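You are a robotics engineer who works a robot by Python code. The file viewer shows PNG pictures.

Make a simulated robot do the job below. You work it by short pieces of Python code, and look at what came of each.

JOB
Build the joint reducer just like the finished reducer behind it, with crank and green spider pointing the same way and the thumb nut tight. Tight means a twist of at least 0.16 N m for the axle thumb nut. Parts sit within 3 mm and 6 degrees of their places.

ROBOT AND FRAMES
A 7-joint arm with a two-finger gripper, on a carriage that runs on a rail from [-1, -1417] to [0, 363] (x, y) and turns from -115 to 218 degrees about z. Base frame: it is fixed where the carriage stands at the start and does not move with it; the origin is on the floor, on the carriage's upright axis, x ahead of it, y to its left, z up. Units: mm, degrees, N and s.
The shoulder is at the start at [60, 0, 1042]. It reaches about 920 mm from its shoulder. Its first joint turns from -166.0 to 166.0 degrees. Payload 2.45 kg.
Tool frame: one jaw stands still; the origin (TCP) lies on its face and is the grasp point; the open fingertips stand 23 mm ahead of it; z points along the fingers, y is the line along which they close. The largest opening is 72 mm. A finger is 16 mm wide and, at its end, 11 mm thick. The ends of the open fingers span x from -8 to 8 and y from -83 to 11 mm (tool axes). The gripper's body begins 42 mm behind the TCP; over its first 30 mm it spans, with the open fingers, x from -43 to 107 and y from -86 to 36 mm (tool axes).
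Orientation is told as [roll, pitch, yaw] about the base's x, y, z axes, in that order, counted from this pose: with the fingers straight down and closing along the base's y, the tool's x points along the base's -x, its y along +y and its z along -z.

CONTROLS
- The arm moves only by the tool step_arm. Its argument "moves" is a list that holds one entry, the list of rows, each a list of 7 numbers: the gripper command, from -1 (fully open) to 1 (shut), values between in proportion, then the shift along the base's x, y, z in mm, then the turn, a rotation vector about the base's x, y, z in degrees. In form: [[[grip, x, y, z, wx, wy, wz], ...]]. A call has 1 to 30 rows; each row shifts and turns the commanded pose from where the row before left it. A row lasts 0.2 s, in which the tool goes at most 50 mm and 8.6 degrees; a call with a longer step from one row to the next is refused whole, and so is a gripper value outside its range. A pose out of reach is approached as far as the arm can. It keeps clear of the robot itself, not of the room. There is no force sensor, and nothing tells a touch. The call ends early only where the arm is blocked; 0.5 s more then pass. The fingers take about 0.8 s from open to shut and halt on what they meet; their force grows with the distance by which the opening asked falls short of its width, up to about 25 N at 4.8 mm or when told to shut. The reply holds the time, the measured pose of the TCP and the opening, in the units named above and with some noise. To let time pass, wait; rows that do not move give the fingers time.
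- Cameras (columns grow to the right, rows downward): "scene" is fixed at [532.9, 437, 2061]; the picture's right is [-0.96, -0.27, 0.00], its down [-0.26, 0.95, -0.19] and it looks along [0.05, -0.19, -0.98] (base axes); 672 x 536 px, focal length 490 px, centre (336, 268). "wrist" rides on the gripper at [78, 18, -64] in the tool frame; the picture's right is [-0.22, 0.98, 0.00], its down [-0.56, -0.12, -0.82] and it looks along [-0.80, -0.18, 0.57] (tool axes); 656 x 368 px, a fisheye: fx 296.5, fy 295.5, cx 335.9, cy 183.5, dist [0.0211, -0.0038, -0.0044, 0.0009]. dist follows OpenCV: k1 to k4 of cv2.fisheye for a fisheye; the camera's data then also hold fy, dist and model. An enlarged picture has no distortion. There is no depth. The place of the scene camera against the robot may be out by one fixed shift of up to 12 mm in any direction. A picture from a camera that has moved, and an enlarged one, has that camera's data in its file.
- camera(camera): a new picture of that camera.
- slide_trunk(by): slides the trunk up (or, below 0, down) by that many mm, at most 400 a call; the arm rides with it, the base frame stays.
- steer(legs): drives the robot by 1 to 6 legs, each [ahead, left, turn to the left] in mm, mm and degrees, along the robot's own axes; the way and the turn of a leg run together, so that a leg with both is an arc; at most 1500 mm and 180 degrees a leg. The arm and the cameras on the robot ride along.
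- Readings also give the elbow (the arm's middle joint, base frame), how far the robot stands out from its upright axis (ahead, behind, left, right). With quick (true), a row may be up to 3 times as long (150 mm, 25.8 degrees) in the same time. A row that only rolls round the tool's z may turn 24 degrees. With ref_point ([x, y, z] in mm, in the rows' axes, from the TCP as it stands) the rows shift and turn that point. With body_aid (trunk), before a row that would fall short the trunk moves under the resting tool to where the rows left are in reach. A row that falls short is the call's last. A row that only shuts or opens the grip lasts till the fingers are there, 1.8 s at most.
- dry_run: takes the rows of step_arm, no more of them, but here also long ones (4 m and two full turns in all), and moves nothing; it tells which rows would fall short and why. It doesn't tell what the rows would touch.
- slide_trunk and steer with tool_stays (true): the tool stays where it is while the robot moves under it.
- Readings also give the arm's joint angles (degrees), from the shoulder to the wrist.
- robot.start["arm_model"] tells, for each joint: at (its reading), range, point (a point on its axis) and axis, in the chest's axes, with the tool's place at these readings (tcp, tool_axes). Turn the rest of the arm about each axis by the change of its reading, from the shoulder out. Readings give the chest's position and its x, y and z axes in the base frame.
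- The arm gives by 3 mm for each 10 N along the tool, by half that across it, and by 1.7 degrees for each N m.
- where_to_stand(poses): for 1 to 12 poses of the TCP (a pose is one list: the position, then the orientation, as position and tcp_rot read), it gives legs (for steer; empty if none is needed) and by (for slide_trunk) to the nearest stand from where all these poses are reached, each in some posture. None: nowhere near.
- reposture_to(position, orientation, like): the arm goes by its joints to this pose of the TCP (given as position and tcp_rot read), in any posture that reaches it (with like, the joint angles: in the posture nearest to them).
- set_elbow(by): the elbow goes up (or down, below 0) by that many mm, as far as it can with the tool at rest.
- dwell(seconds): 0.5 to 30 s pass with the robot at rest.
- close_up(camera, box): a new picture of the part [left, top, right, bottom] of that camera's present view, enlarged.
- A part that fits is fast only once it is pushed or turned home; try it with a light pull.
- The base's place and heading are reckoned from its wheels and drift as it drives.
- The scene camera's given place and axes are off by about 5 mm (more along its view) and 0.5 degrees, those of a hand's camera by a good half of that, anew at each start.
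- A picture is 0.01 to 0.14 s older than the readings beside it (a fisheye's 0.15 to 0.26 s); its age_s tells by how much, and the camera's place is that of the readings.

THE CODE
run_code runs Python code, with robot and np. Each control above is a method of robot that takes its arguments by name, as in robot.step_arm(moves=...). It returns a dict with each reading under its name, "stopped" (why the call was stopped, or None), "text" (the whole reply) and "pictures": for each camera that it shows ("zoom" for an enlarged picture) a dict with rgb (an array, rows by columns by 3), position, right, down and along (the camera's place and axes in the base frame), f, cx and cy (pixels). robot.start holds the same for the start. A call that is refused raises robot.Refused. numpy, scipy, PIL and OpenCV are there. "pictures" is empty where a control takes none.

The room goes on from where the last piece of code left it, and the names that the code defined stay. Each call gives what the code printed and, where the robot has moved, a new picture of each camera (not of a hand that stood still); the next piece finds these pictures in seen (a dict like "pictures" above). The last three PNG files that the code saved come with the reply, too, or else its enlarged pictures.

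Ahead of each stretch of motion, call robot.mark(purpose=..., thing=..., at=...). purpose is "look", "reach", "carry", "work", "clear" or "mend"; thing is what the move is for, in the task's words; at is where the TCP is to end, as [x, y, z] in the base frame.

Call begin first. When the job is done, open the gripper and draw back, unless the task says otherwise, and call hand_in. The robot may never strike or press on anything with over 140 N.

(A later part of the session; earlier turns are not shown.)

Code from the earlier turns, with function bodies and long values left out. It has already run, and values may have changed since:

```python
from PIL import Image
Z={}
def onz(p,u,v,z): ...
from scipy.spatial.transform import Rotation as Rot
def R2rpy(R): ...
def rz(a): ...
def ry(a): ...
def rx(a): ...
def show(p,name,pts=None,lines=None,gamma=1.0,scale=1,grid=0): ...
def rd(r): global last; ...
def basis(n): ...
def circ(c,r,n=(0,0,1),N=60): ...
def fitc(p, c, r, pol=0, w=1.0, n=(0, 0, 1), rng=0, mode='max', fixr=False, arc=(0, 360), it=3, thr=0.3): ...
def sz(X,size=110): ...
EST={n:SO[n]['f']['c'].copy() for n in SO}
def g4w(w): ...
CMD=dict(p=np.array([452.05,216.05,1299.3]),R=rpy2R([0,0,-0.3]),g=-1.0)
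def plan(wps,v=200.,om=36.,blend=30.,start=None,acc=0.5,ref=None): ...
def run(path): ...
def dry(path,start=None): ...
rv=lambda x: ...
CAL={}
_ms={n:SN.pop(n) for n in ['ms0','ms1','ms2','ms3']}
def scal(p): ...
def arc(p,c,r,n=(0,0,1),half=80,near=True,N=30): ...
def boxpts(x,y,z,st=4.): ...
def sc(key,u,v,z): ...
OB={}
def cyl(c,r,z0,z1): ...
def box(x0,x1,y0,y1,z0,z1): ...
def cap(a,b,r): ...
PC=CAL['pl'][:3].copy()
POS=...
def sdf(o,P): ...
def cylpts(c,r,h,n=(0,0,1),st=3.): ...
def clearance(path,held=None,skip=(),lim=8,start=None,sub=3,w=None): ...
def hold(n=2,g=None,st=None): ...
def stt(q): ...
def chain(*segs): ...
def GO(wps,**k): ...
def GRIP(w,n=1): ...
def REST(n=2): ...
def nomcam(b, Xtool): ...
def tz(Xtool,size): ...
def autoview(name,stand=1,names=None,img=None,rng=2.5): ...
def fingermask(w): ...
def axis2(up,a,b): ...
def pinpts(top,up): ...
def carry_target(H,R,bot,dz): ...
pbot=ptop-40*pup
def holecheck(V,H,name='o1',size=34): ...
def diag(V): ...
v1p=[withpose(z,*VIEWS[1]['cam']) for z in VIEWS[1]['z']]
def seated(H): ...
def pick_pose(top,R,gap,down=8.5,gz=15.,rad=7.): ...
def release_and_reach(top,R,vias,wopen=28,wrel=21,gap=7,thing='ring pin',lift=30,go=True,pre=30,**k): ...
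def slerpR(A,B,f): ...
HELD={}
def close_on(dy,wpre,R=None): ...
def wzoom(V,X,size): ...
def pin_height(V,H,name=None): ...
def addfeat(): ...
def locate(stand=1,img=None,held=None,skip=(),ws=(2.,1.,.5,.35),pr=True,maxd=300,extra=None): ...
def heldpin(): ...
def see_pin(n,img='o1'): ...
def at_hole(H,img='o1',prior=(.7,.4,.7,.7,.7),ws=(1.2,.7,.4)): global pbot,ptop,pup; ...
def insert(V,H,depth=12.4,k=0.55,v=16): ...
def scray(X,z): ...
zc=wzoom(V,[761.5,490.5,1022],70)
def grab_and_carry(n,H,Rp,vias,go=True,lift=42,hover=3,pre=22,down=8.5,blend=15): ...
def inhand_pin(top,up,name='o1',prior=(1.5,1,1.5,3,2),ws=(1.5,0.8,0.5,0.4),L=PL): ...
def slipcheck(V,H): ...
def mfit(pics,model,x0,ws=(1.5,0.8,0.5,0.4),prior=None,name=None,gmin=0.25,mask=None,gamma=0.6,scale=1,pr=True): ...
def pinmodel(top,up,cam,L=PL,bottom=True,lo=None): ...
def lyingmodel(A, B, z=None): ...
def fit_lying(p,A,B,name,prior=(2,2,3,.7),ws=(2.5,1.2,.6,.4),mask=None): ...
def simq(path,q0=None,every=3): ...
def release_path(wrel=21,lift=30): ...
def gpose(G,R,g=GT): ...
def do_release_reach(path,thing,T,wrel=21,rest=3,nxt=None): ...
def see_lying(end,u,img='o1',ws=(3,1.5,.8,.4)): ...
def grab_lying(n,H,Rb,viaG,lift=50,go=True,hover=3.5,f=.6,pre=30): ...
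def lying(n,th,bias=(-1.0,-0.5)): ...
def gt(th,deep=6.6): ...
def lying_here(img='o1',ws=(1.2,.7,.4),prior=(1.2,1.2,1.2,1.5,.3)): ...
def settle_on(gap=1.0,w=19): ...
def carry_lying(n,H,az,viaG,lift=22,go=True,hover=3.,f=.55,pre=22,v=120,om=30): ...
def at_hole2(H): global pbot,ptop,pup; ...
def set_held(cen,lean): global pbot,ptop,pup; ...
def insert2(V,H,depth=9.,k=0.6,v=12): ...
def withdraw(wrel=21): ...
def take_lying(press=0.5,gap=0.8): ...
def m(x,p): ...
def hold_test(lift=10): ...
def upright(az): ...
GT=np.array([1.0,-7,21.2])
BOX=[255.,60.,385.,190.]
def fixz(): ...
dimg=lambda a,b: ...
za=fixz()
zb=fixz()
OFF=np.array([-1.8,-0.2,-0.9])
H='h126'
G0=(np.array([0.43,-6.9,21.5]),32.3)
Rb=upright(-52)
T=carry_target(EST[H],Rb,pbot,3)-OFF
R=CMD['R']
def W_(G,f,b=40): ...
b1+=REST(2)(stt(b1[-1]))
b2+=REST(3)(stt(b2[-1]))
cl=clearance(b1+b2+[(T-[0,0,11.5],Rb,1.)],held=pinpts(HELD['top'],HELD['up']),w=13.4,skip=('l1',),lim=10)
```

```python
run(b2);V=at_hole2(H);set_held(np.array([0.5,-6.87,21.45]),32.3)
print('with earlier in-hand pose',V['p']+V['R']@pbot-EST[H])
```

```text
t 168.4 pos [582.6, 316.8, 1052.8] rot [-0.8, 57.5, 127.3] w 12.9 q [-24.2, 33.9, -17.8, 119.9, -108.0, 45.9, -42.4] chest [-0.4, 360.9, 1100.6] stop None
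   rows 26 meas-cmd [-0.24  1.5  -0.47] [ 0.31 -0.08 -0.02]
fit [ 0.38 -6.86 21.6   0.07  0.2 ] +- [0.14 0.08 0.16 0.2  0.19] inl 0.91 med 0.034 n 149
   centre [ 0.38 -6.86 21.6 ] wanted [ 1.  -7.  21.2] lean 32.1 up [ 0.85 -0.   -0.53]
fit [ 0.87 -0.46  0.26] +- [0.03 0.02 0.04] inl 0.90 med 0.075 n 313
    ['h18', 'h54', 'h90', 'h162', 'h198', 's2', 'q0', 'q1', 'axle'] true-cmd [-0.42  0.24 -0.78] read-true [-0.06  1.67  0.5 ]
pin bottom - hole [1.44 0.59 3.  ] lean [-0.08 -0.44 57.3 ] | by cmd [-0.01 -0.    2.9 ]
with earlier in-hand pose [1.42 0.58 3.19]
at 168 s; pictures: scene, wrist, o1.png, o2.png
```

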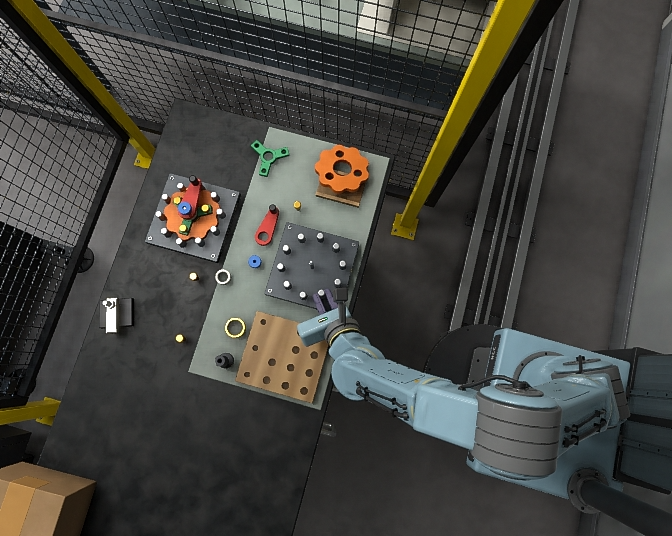

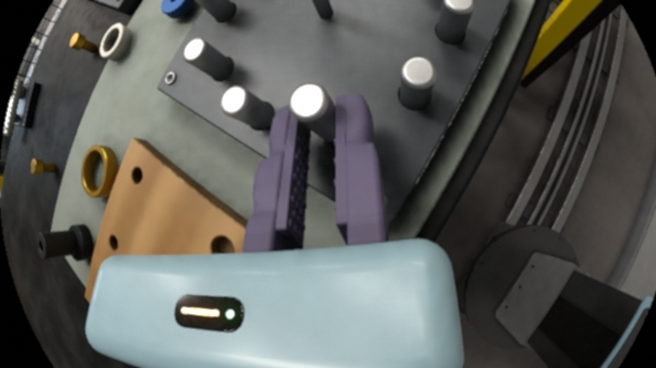

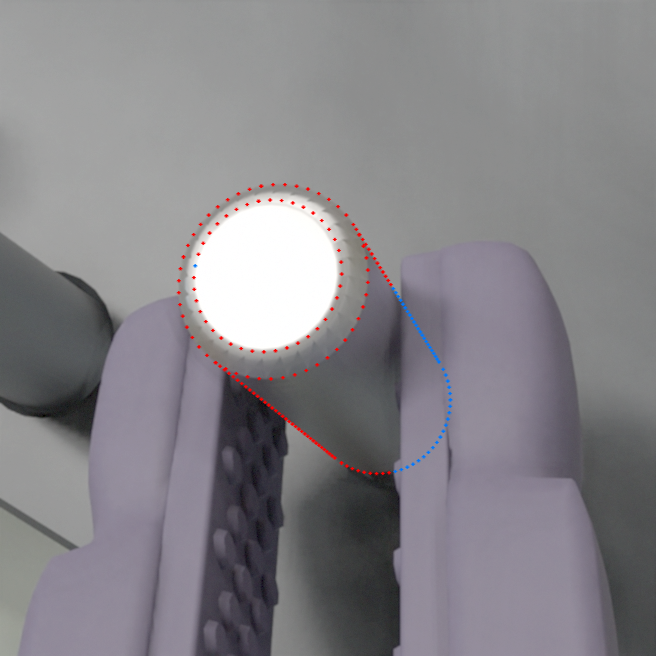

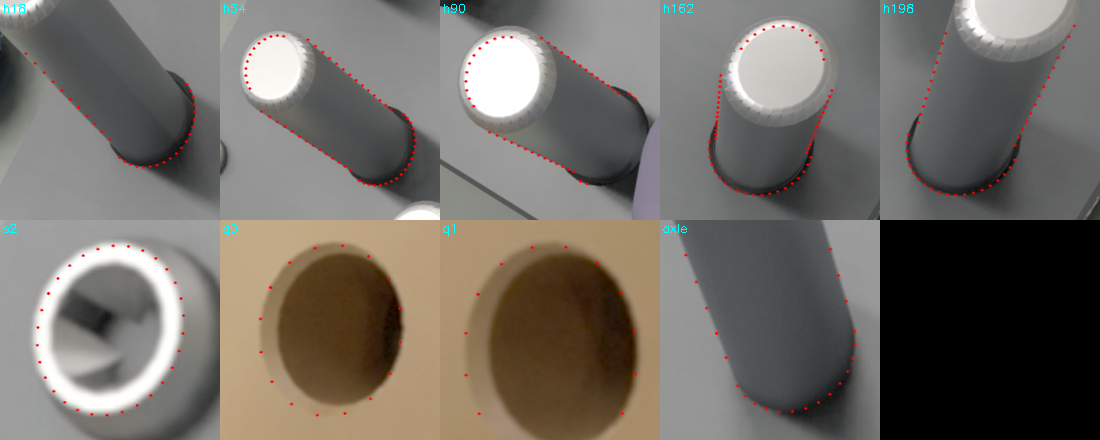

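```python
V=insert2(V,H,depth=8.5,k=0.7)
seated('h126')
def dirv(a): return np.array([np.cos(np.radians(a)),np.sin(np.radians(a)),0.])
def darc(c,r,a0,a1,N=30):
    t=np.radians(np.linspace(a0,a1,N));return np.array(c,float)+r*np.stack([np.cos(t),np.sin(t),0*t],1)
def seg(a,b,N=12): return np.linspace(np.array(a,float),np.array(b,float),N)
zcs=scal(sz([761.5,490.5,1022],75))
# x,y,flat heading, ztop, r shaft(top face), flat dist, bore r, e, lobe r (top face), lobe z
def mcam(x,p):
    c=np.array([x[0],x[1],x[3]]);h=np.degrees(np.arccos(x[5]/x[4]));f=dirv(x[2]);s=dirv(x[2]+90);w=np.sqrt(x[4]**2-x[5]**2)
    lc=np.array([x[0],x[1],x[9]])-f*x[7]
    o=[darc(c,x[4],x[2]+h+5,x[2]+360-h-5,50),seg(c+f*x[5]-s*w*.85,c+f*x[5]+s*w*.85,20),circ(c,x[6],N=30)]
    if p is zcs: o+=[darc(lc,x[8],x[2]+65,x[2]+295,50)]
    else: o+=[arc(p,lc,x[8],half=95,N=40)]
    return o
x=mfit([zcs,zc],mcam,[761.5,490.5,23,1047,10.6,8,4.9,4.5,15.6,1012],ws=(2,1,.5,.3),name='o1',gamma=.45)
```

```text
lateral [-0.98 -0.4   0.  ]
clear(9 rows): {'ffix-plate': (4.5, 6), 'fmov-plate': (4.6, 8)}
t 170.3 pos [580.5, 315.8, 1040.8] rot [-0.8, 57.5, 127.3] w 12.9 q [-24.0, 35.3, -17.7, 120.5, -110.0, 46.1, -39.5] chest [-0.4, 360.9, 1100.6] stop None
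   rows 9 meas-cmd [-1.36  0.91 -0.81] [ 0.31 -0.08 -0.02]
fit [ 0.92 -0.06  0.03] +- [0.03 0.02 0.04] inl 0.88 med 0.062 n 278
    ['h18', 'h54', 'h90', 'h162', 'h198', 's2', 'q0', 'q1'] true-cmd [-0.74  0.22 -1.11] read-true [-0.48  0.84  0.63]
slip [0.01 0.02 0.17] [ 0.19 -0.18] pin top - hole [ 0.12 -0.17 31.66]
fit [ 760.6   490.7    24.47 1046.65   10.46    8.06    5.04    3.79   15.86 1013.28] +- [0.05 0.03 0.78 0.05 0.04 0.08 0.04 0.08 0.04 0.11] inl 0.73 med 0.079 n 250
at 170 s; pictures: scene, wrist, o1.png
```

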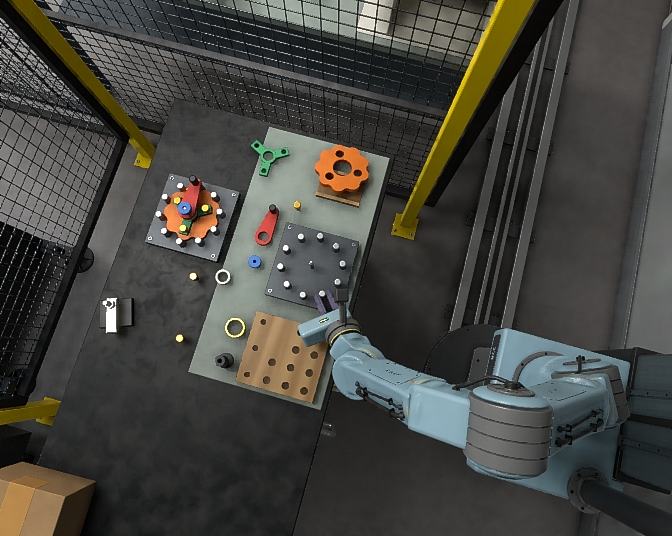

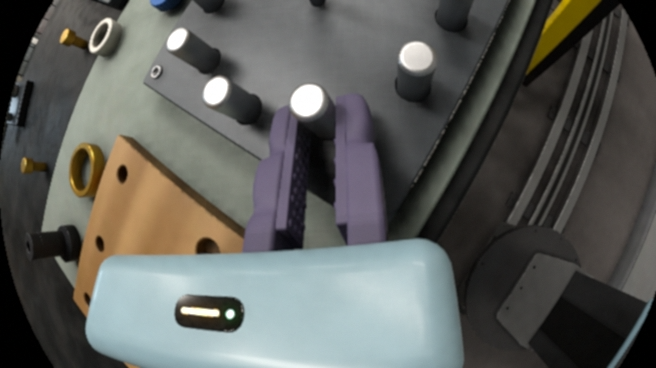

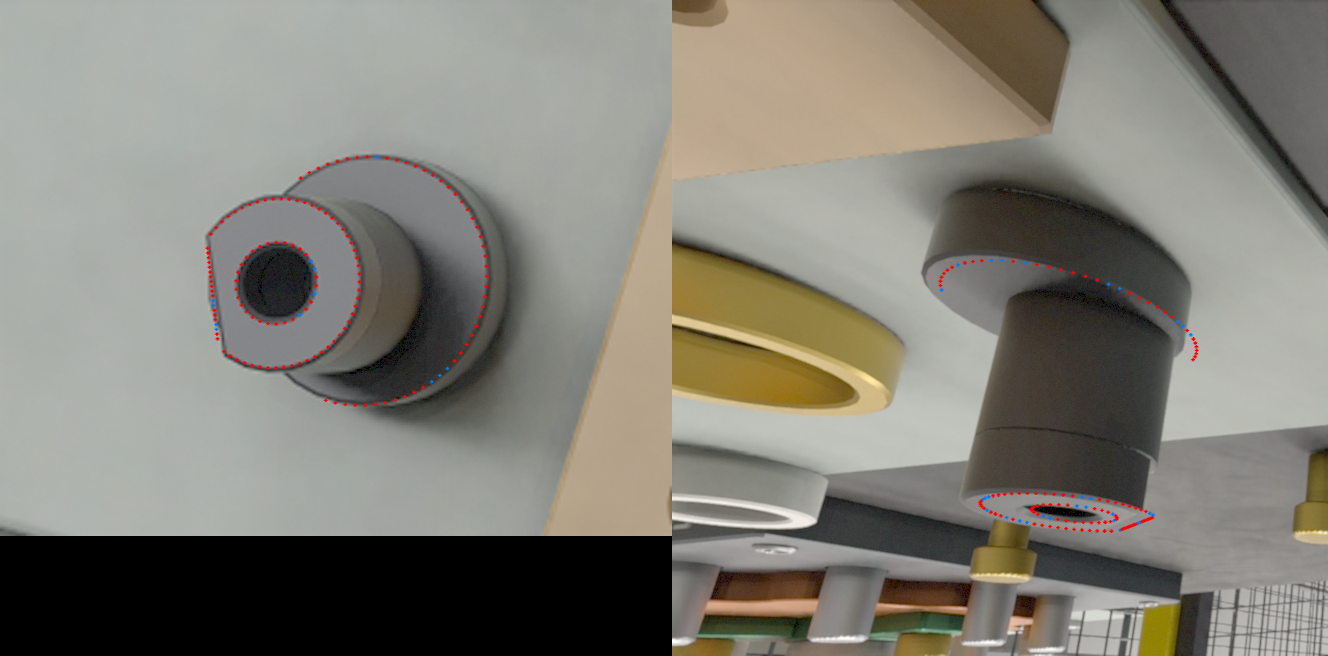

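```python
ZM=1012.4
ms=[]
for n in ['ms0','ms1','ms2','ms3']:
    o,d=CAL['SP'],CAL['SR']@np.r_[_ms[n],1];ms.append(o+d*(ZM+1.87-o[2])/d[2])
ms=np.array(ms);MC=ms.mean(0);MC[2]=ZM;print(ms,MC,'side',np.linalg.norm(ms[0]-ms[1]),'work',np.linalg.norm(EST['s0']-EST['s1']))
print('model yaw',np.degrees(np.arctan2(*(ms[3]-ms[0]+ms[2]-ms[1])[1::-1])),'work yaw',CAL['pl'][3])
zmod=scal(sz(MC+[0,0,25],185))
def rel(c): d=c-MC;return 'r %.2f ang %.1f'%(np.hypot(*d[:2]),np.degrees(np.arctan2(d[1],d[0]))%360)
YP=[]
for a in(90,210,330):
    f=fitc(zmod,MC+36*dirv(a)+[0,0,29.5],6.3,0,w=1.0,rng=2.5);YP.append(f['c']);print('ypin',f['c'],f['r'],rel(f['c']))
print('their centre - axle',np.mean(YP,0)-MC)
f=fitc(zmod,MC+[0,-62,72],7.5,0,w=1.2,rng=4);print('knob',f['c'],f['r'],rel(f['c']))
def cyclo(c,ph,R=65.36,rp=7.5,e=4.,N=10,n=360,nrm=(0,0,1)):
    t=np.linspace(0,2*np.pi,n);x=R*np.cos(t)-e*np.cos(N*t);y=R*np.sin(t)-e*np.sin(N*t)
    dx=-R*np.sin(t)+e*N*np.sin(N*t);dy=R*np.cos(t)-e*N*np.cos(N*t);L=np.hypot(dx,dy)
    P=np.stack([x-rp*dy/L,y+rp*dx/L,0*t],1)@rz(ph).T   # valley at angle ph
    a,b,nn=basis(nrm);return np.array(c)+P@np.array([a,b,nn])
x=mfit(zmod,lambda x,p:[cyclo([x[0],x[1],ZM+12],x[2],rp=x[3],e=x[4])],[MC[0],MC[1]-4,270,7.5,4],ws=(2,1,.6,.4),name='o1',scale=2)
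print('disc centre - axle',x[:2]-MC[:2])
```

```text
[[ 849.68  138.58 1014.27]
 [ 850.32  283.27 1014.27]
 [ 995.01  282.9  1014.27]
 [ 994.39  138.13 1014.27]] [ 922.35  210.72 1012.4 ] side 144.68648896509654 work 144.73139696899963
model yaw -0.16298564928113765 work yaw -0.19485809831453246
ypin [ 923.73  246.7  1041.9 ] 6.937579022778546 r 36.00 ang 87.8
ypin [ 891.88  191.7  1041.9 ] 6.99452457569366 r 35.92 ang 212.0
ypin [ 955.27  191.44 1041.9 ] 7.032152122537929 r 38.15 ang 329.6
their centre - axle [ 1.28 -0.78 29.5 ]
knob [ 922.14  149.86 1084.4 ] 7.232348268426744 r 60.86 ang 269.8
fit [922.41 206.66 269.78   8.15   3.91] +- [0.02 0.02 0.03 0.02 0.02] inl 0.86 med 0.072 n 325
disc centre - axle [ 0.06 -4.06]
at 170 s; pictures: o1.png
```

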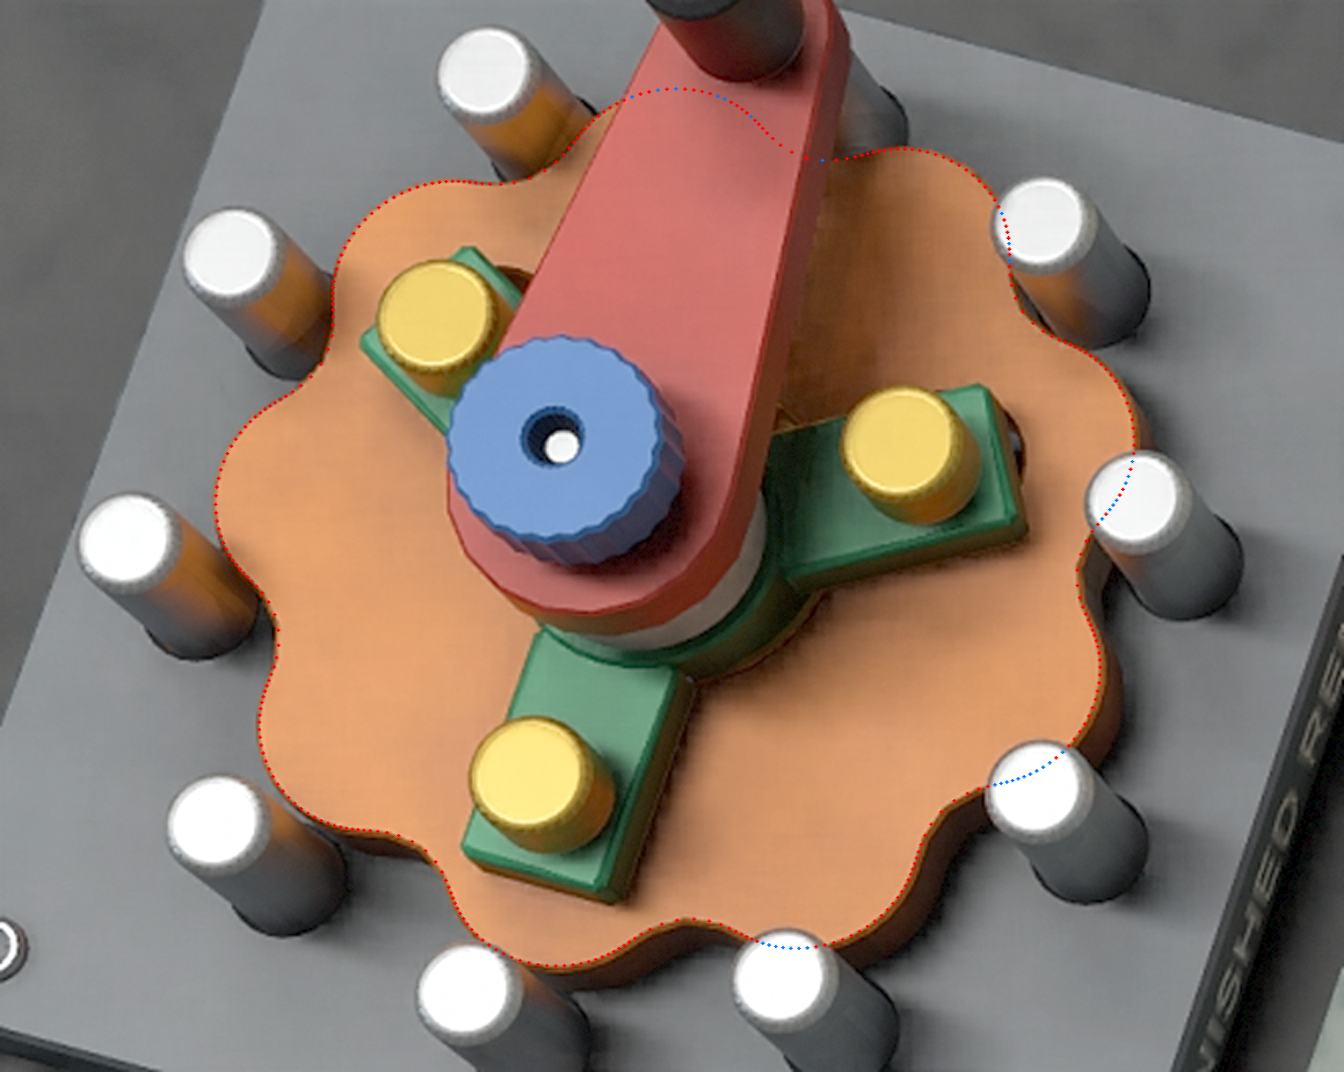

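```python
zd=scal(sz([633,18,1026],170))
def discR(x): return rx(x[3])@ry(x[4])@rz(x[5])   # x[5]: heading of a small hole (on a lobe)
def disc_lines(c,Rd,rh=36.7,r0=21.9,r1=9.9,rp=8.15,n=300):
    L=[cyclo([0,0,0],180,rp=rp,e=3.95,n=n),circ([0,0,0],r0,N=70)]+[circ(rh*dirv(a),r1,N=36) for a in(0,120,240)]
    return [np.array(c)+l@Rd.T for l in L]
h0=onz(scal(Z['f']),454,253,1026)-onz(scal(Z['f']),338,212,1025);a0=np.degrees(np.arctan2(h0[1],h0[0]));print(a0)
def md(x,p):
    L=disc_lines(x[:3],discR(x),*x[6:10])
    return L if p is zd else [l+x[10:13] for l in L]
xd=mfit([zd,v1p[2]],md,[633,18,1026,11,0,a0,36.7,21.9,9.9,8.15,0,0,0],prior=[9,9,9,9,9,9,.5,.5,.5,.1,.15,.15,.15],ws=(3,2,1,.6,.4),name='o1')
zr=scal(sz(POS['ring'],70))
xr=mfit(zr,lambda x,p:[circ([x[0],x[1],1012],x[2]),circ([x[0],x[1],1012],x[3])],[758.6,418.3,20.4,17],ws=(1,.5,.3),name='o2',gamma=1)
zs_=scal(sz(POS['spider'],125))
def msp(x,p):
    c=np.array([x[0],x[1],1008.]);o=[circ(c,x[3]),circ(c,x[4])]
    for a in(0,120,240):
        f=dirv(x[2]+a);s=dirv(x[2]+a+90);o+=[circ(c+f*x[5],x[6],N=30),seg(c+f*18+s*x[7],c+f*43+s*x[7]),seg(c+f*18-s*x[7],c+f*43-s*x[7]),seg(c+f*x[8]-s*7,c+f*x[8]+s*7)]
    return o
xs=mfit(zs_,msp,[805,28,92,12,16.5,36.7,5.5,9,46],ws=(2,1,.5,.4),name='o3')
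```

```text
174.19783886492587
fit [ 633.32   16.41 1022.63   11.27    0.15  174.14   36.71   21.84    9.89    8.04    0.17    0.22   -0.13] +- [0.03 0.08 0.2  0.03 0.03 0.02 0.03 0.02 0.02 0.02 0.09 0.05 0.11] inl 0.84 med 0.070 n 914
fit [758.58 418.36  20.4   16.98] +- [0.02 0.02 0.02 0.02] inl 1.00 med 0.018 n 122
fit [804.75  27.75  91.53  12.13  17.33  36.78   5.96   9.51  46.52] +- [0.02 0.02 0.05 0.02 0.02 0.06 0.05 0.03 0.05] inl 0.81 med 0.059 n 275
at 170 s; pictures: o1.png, o2.png, o3.png
```

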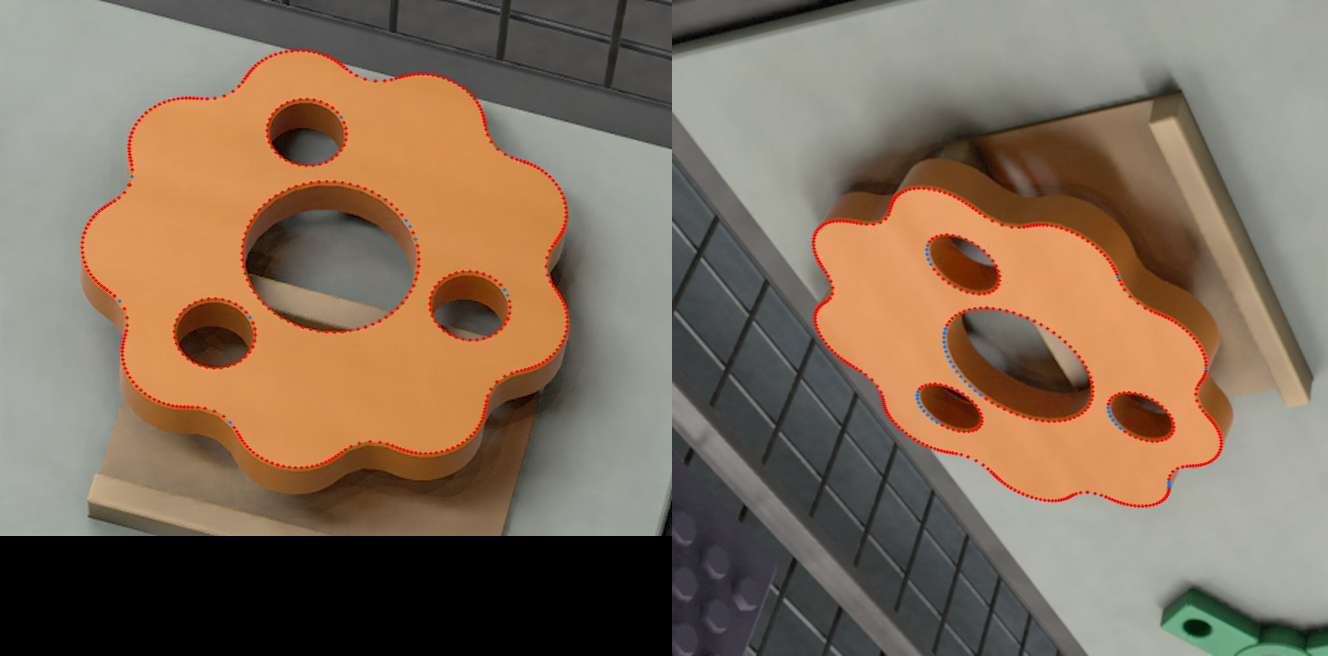

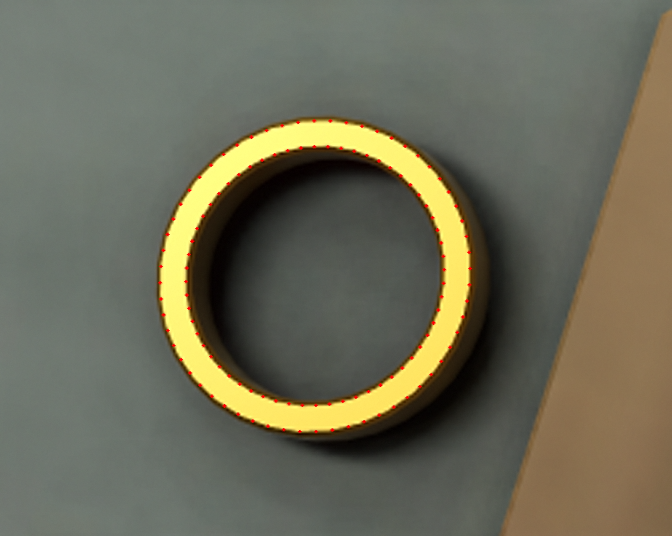

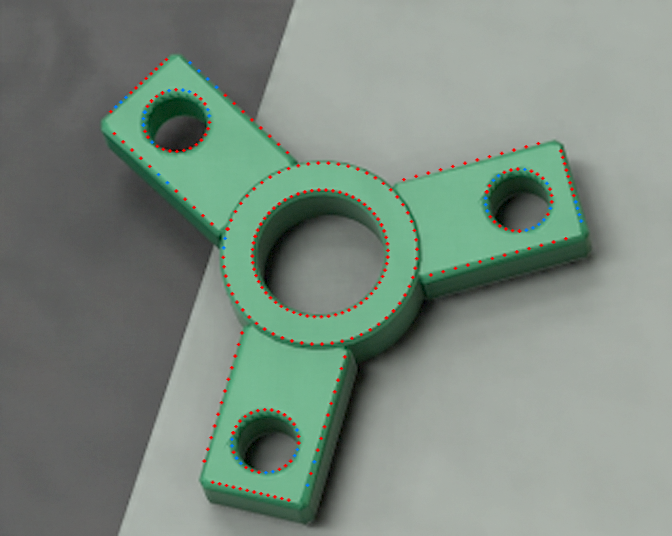

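```python
zf_=tz([4,8,-5],75)
L=[seg([8,y,23],[8,y,-42],2) for y in(0,11,13,15,17,19)]+[seg([8,0,z],[8,20,z],2) for z in(23,13,3,-7,-17,-27,-37)]
show(zf_,'o1',gamma=.6,lines=L,scale=2)
```

```text
at 170 s; pictures: o1.png
```

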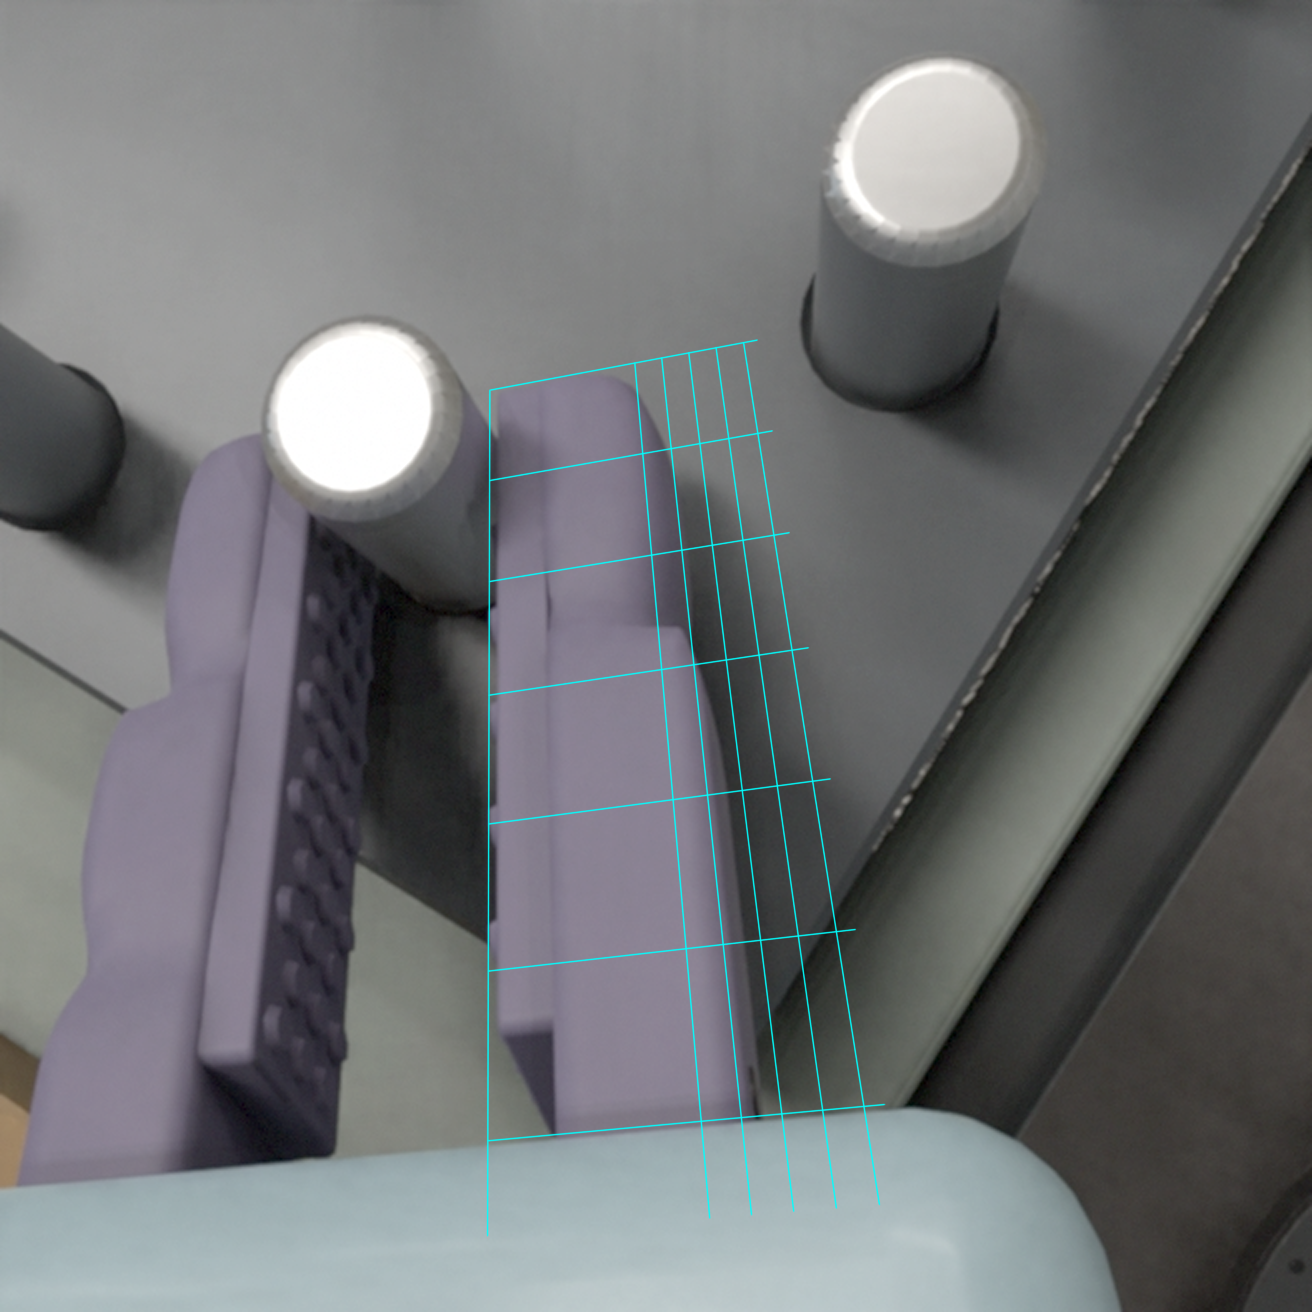

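```python
FIN=np.vstack([boxpts((-8,8),(0,11.5),(24.5,17),2),boxpts((-8,8),(0,13.5),(17,-5),2),boxpts((-8.5,8.5),(0,14.5),(-5,-42),3)])
Rd=discR(xd);cd=xd[:3].copy()
ty=dirv(260);tzv=np.array([0,0,-1.]);RTD=np.array([np.cross(ty,tzv),ty,tzv]).T   # tool axes in disc axes
def disc_tcp(gap,depth): return dirv(80)*(19.8-gap)+[0,0,23-depth]
Rg=Rd@RTD;print(R2rpy(Rg))
OFF=np.array([-0.8,-0.3,-0.6])
Tpre=cd+Rd@disc_tcp(4.5,4)-OFF;nrm=Rd[:,2]
st0=dict(CMD,g=g4w(21));R_=CMD['R'];print(np.degrees(Rot.from_matrix(Rg@R_.T).as_rotvec()))
g0=np.array([0,-7,20.]);Ra1=slerpR(R_,Rg,.3);Ra2=slerpR(R_,Rg,.75)
p1_=plan(withdraw()+[(gpose([575,280,1110],Ra1,g0),Ra1,30,40),(gpose([600,110,1110],Ra2,g0),Ra2,48,50),(Tpre+nrm*38,Rg,53,20),(Tpre,Rg,53)],start=st0,v=170,acc=.7,om=38,ref=g0)
cl=clearance(p1_,start=st0,skip=('disc',));simq(p1_,every=4);dry(p1_)
assert all(q[0]>3 for k,q in cl.items() if k[1] not in('inh126','plate'))
do_release_reach(p1_,'ring pin',cd+Rd@disc_tcp(0,9),nxt='orange cycloid disc')
```

```text
[ 10.81   3.2  -15.54]
[  66.89  -29.1  -134.66]
clear(26 rows): {'ffix-inh126': (0.0, 0), 'ffix-stand': (1.3, 25), 'fmov-mat': (4.7, 25), 'ffix-plate': (4.8, 0), 'fmov-plate': (4.9, 0), 'fmov-inh126': (5.6, 1), 'fmov-inh90': (7.5, 0)}
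[[   0  -24   35  -18  121 -109   46  -40    0]
 [   4  -22   29  -15  115  -86   53  -54    0]
 [   8  -14   28  -12  104  -64   64  -61    0]
 [  12   -2   32  -11   91  -47   72  -64    0]
 [  16   12   38  -11   75  -33   84  -65    0]
 [  20   25   50  -10   55  -22   97  -61    0]
 [  24   32   61   -9   44  -14  100  -55    0]
 [  25   32   61   -8   45  -14   99  -54    0]]
dry: every row is in reach
Traceback (most recent call last):
  File "code91", line 13, in <module>
    assert all(q[0]>3 for k,q in cl.items() if k[1] not in('inh126','plate'))
           ~~~^^^^^^^^^^^^^^^^^^^^^^^^^^^^^^^^^^^^^^^^^^^^^^^^^^^^^^^^^^^^^^^
AssertionError
at 170 s; pictures: scene, wrist
```

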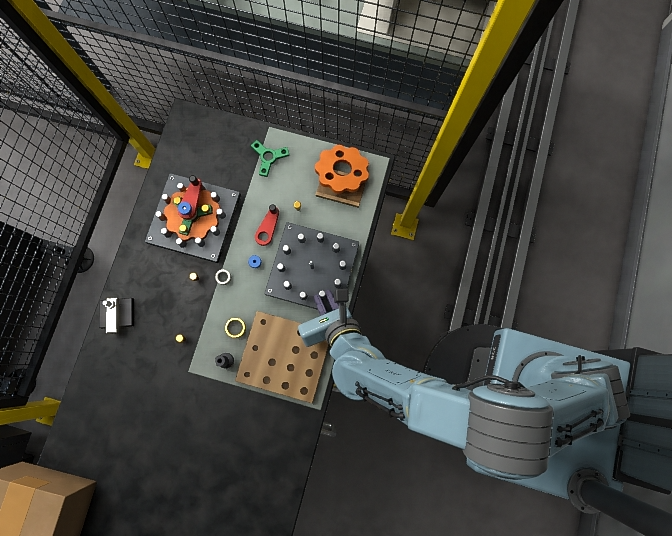

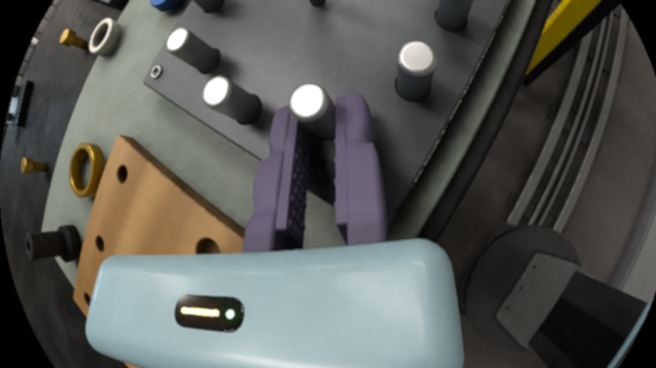

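```python
do_release_reach(p1_,'ring pin',cd+Rd@disc_tcp(0,8),nxt='orange cycloid disc')
def occl(w,extra=()):
    occ=[box(-8.5,8.5,-0.3,14.5,-42,23.5),box(-8.5,8.5,-w-14.5,-w+.3,-42,23.5),box(-22,22,-86,26,-76,-42)]+list(extra)
    def m(p,X):
        o=np.array(p['position']);ln=(o+np.linspace(0.4,0.99,80)[:,None,None]*(X-o)[None]).reshape(-1,3)
        return np.min([sdf(b,ln) for b in occ],0).reshape(80,-1).min(0)<0.5
    return m
def disc_inhand(c,R,name='o1',ws=(2,1,.6,.4),prior=(2,2,2,1,1,1)):
    pics=[tz(c+R@(dirv(a)*r_),s) for a,r_,s in((0,0,70),(170,40,75),(260,42,75),(350,40,80),(90,40,80))]
    x=mfit(pics,lambda x,p:disc_lines(x[:3],rv(x[3:6])@R,36.71,21.84,9.89,8.06,n=400),np.r_[c,0,0,0],ws=ws,prior=prior,name=name,mask=occl(last['width']),gamma=.8)
    im=Image.open(name+'.png');w_,h_=im.size;o=Image.new('RGB',(656*3,656*2));o.paste(im.crop((0,0,656*3,656)),(0,0));o.paste(im.crop((656*3,0,w_,656)),(0,656));o.resize((1476,984)).save(name+'.png')
    return x[:3],rv(x[3:6])@R
V=locate(maxd=0,pr=False)
dc,dR=disc_inhand(V['R'].T@(cd-V['p']),V['R'].T@Rd)
print('disc centre in tool',dc,'wanted',-RTD.T@disc_tcp(0,8),'rot err',np.degrees(Rot.from_matrix(dR@RTD).as_rotvec()))
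```

```text
t 170.9 pos [580.4, 315.6, 1040.8] rot [-0.8, 57.5, 127.3] w 20.7 q [-24.0, 35.3, -17.7, 120.5, -109.9, 46.1, -39.5] chest [-0.5, 360.9, 1100.6] stop None
   rows 1 meas-cmd [-1.46  0.71 -0.81] [ 0.31 -0.08 -0.02]
t 176.8 pos [629.5, -0.6, 1037.1] rot [10.6, 3.4, -15.6] w 53.1 q [31.0, 60.9, -10.0, 45.1, -12.5, 98.5, -54.6] chest [-0.5, 360.9, 1100.6] stop None
   rows 29 meas-cmd [-0.49  0.84 -1.9 ] [-0.15  0.25 -0.05]
fit [-0.2  16.45 16.8   0.02  0.06 -0.1 ] +- [0.01 0.01 0.02 0.02 0.02 0.02] inl 0.92 med 0.055 n 1174
disc centre in tool [-0.2  16.45 16.8 ] wanted [-0.  19.8 15. ] rot err [-0.13 -0.14 -0.23]
at 177 s; pictures: scene, wrist, o1.png
```

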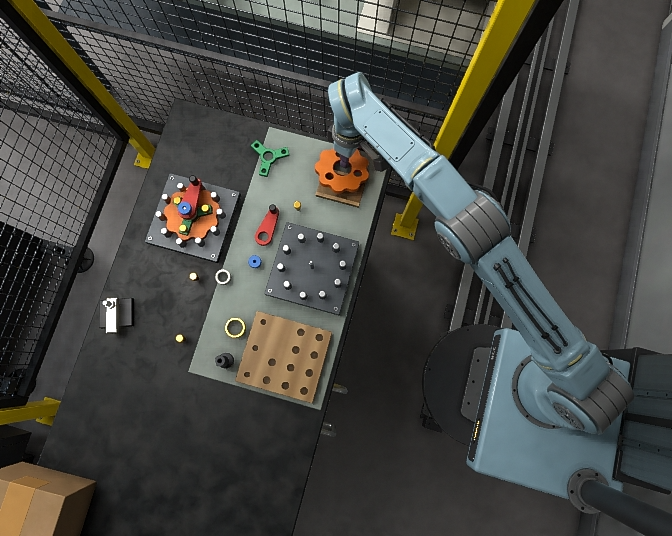

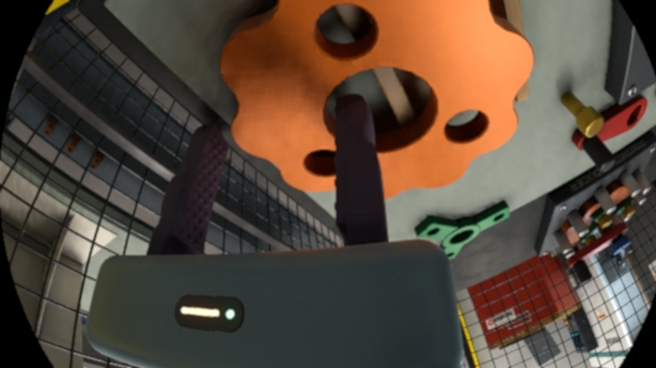

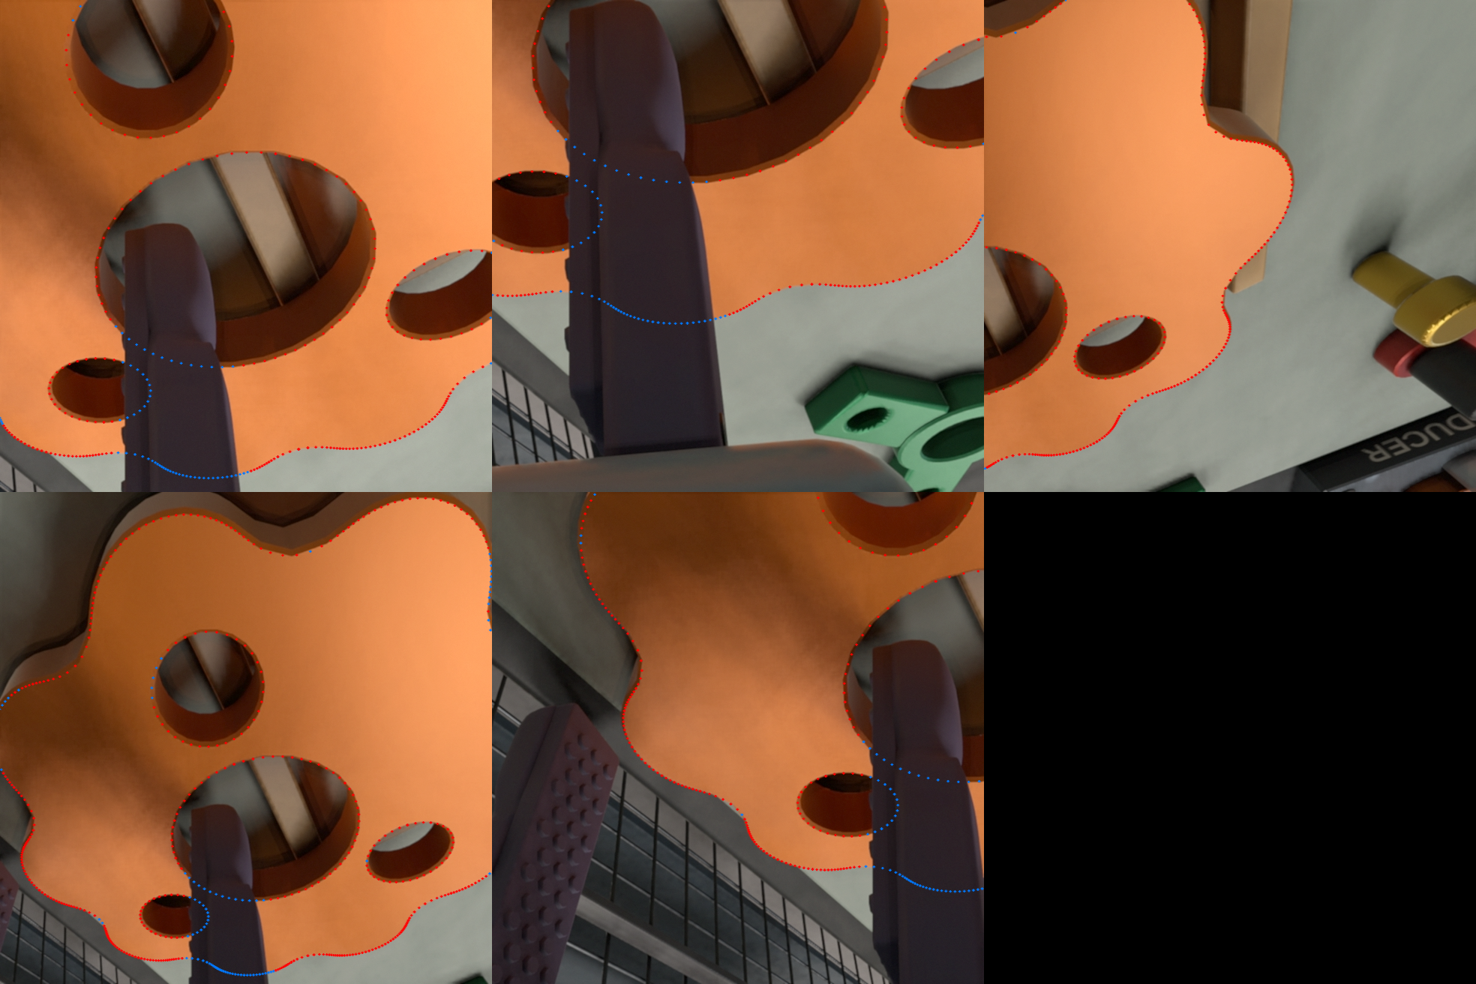

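```python
R=CMD['R'];sh=dc-np.array([0,19.45,14.5]);sh[0]=0
run(chain(GO([(CMD['p']+R@sh,R,46.5)],v=16,acc=.3),REST(1),GRIP(0),REST(1)))
dc,dR=disc_inhand(dc-sh+[0,.3,0],dR,name='o2');print(dc,np.degrees(Rot.from_matrix(dR@RTD).as_rotvec()))
assert 38<last['width']<44
Rdf=rz(210-0.19);Rp=Rdf@dR.T;CDF=np.r_[PC[:2]+4*dirv(269.8)[:2],1030.];print(R2rpy(Rp))
robot.mark(purpose='carry',thing='orange cycloid disc',at=[float(x) for x in CDF-Rp@dc])
run(chain(GO([(CMD['p']+[0,0,12],R)],v=35,acc=.4),REST(3)))
dc,dR=disc_inhand(dc,dR,ws=(1,.6,.4));print(dc,np.degrees(Rot.from_matrix(dR@RTD).as_rotvec()))
```

```text
t 178.4 pos [628.4, -2.1, 1036.0] rot [10.7, 3.4, -15.6] w 40.9 q [31.2, 61.2, -10.0, 44.7, -12.6, 98.6, -54.8] chest [-0.5, 360.8, 1100.6] stop None
   rows 6 meas-cmd [-0.76  1.72 -0.18] [-0.05  0.22 -0.05]
fit [-0.71 19.71 15.58  0.02 -0.05  0.54] +- [0.01 0.01 0.02 0.02 0.02 0.02] inl 0.92 med 0.054 n 1161
[-0.71 19.71 15.58] [-0.11 -0.19  0.31]
[-0.11  0.19 20.12]
t 179.9 pos [628.8, -2.4, 1048.3] rot [10.6, 3.3, -15.6] w 40.9 q [31.2, 60.4, -10.2, 44.0, -13.4, 100.4, -55.3] chest [-0.4, 360.8, 1100.6] stop None
   rows 7 meas-cmd [-0.36  1.42  0.12] [-0.18  0.15 -0.05]
fit [-0.7  19.76 15.58  0.02 -0.01  0.  ] +- [0.01 0.01 0.02 0.02 0.02 0.02] inl 0.91 med 0.060 n 1156
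[-0.7  19.76 15.58] [-0.09 -0.2   0.31]
at 180 s; pictures: scene, wrist, o2.png, o1.png
```

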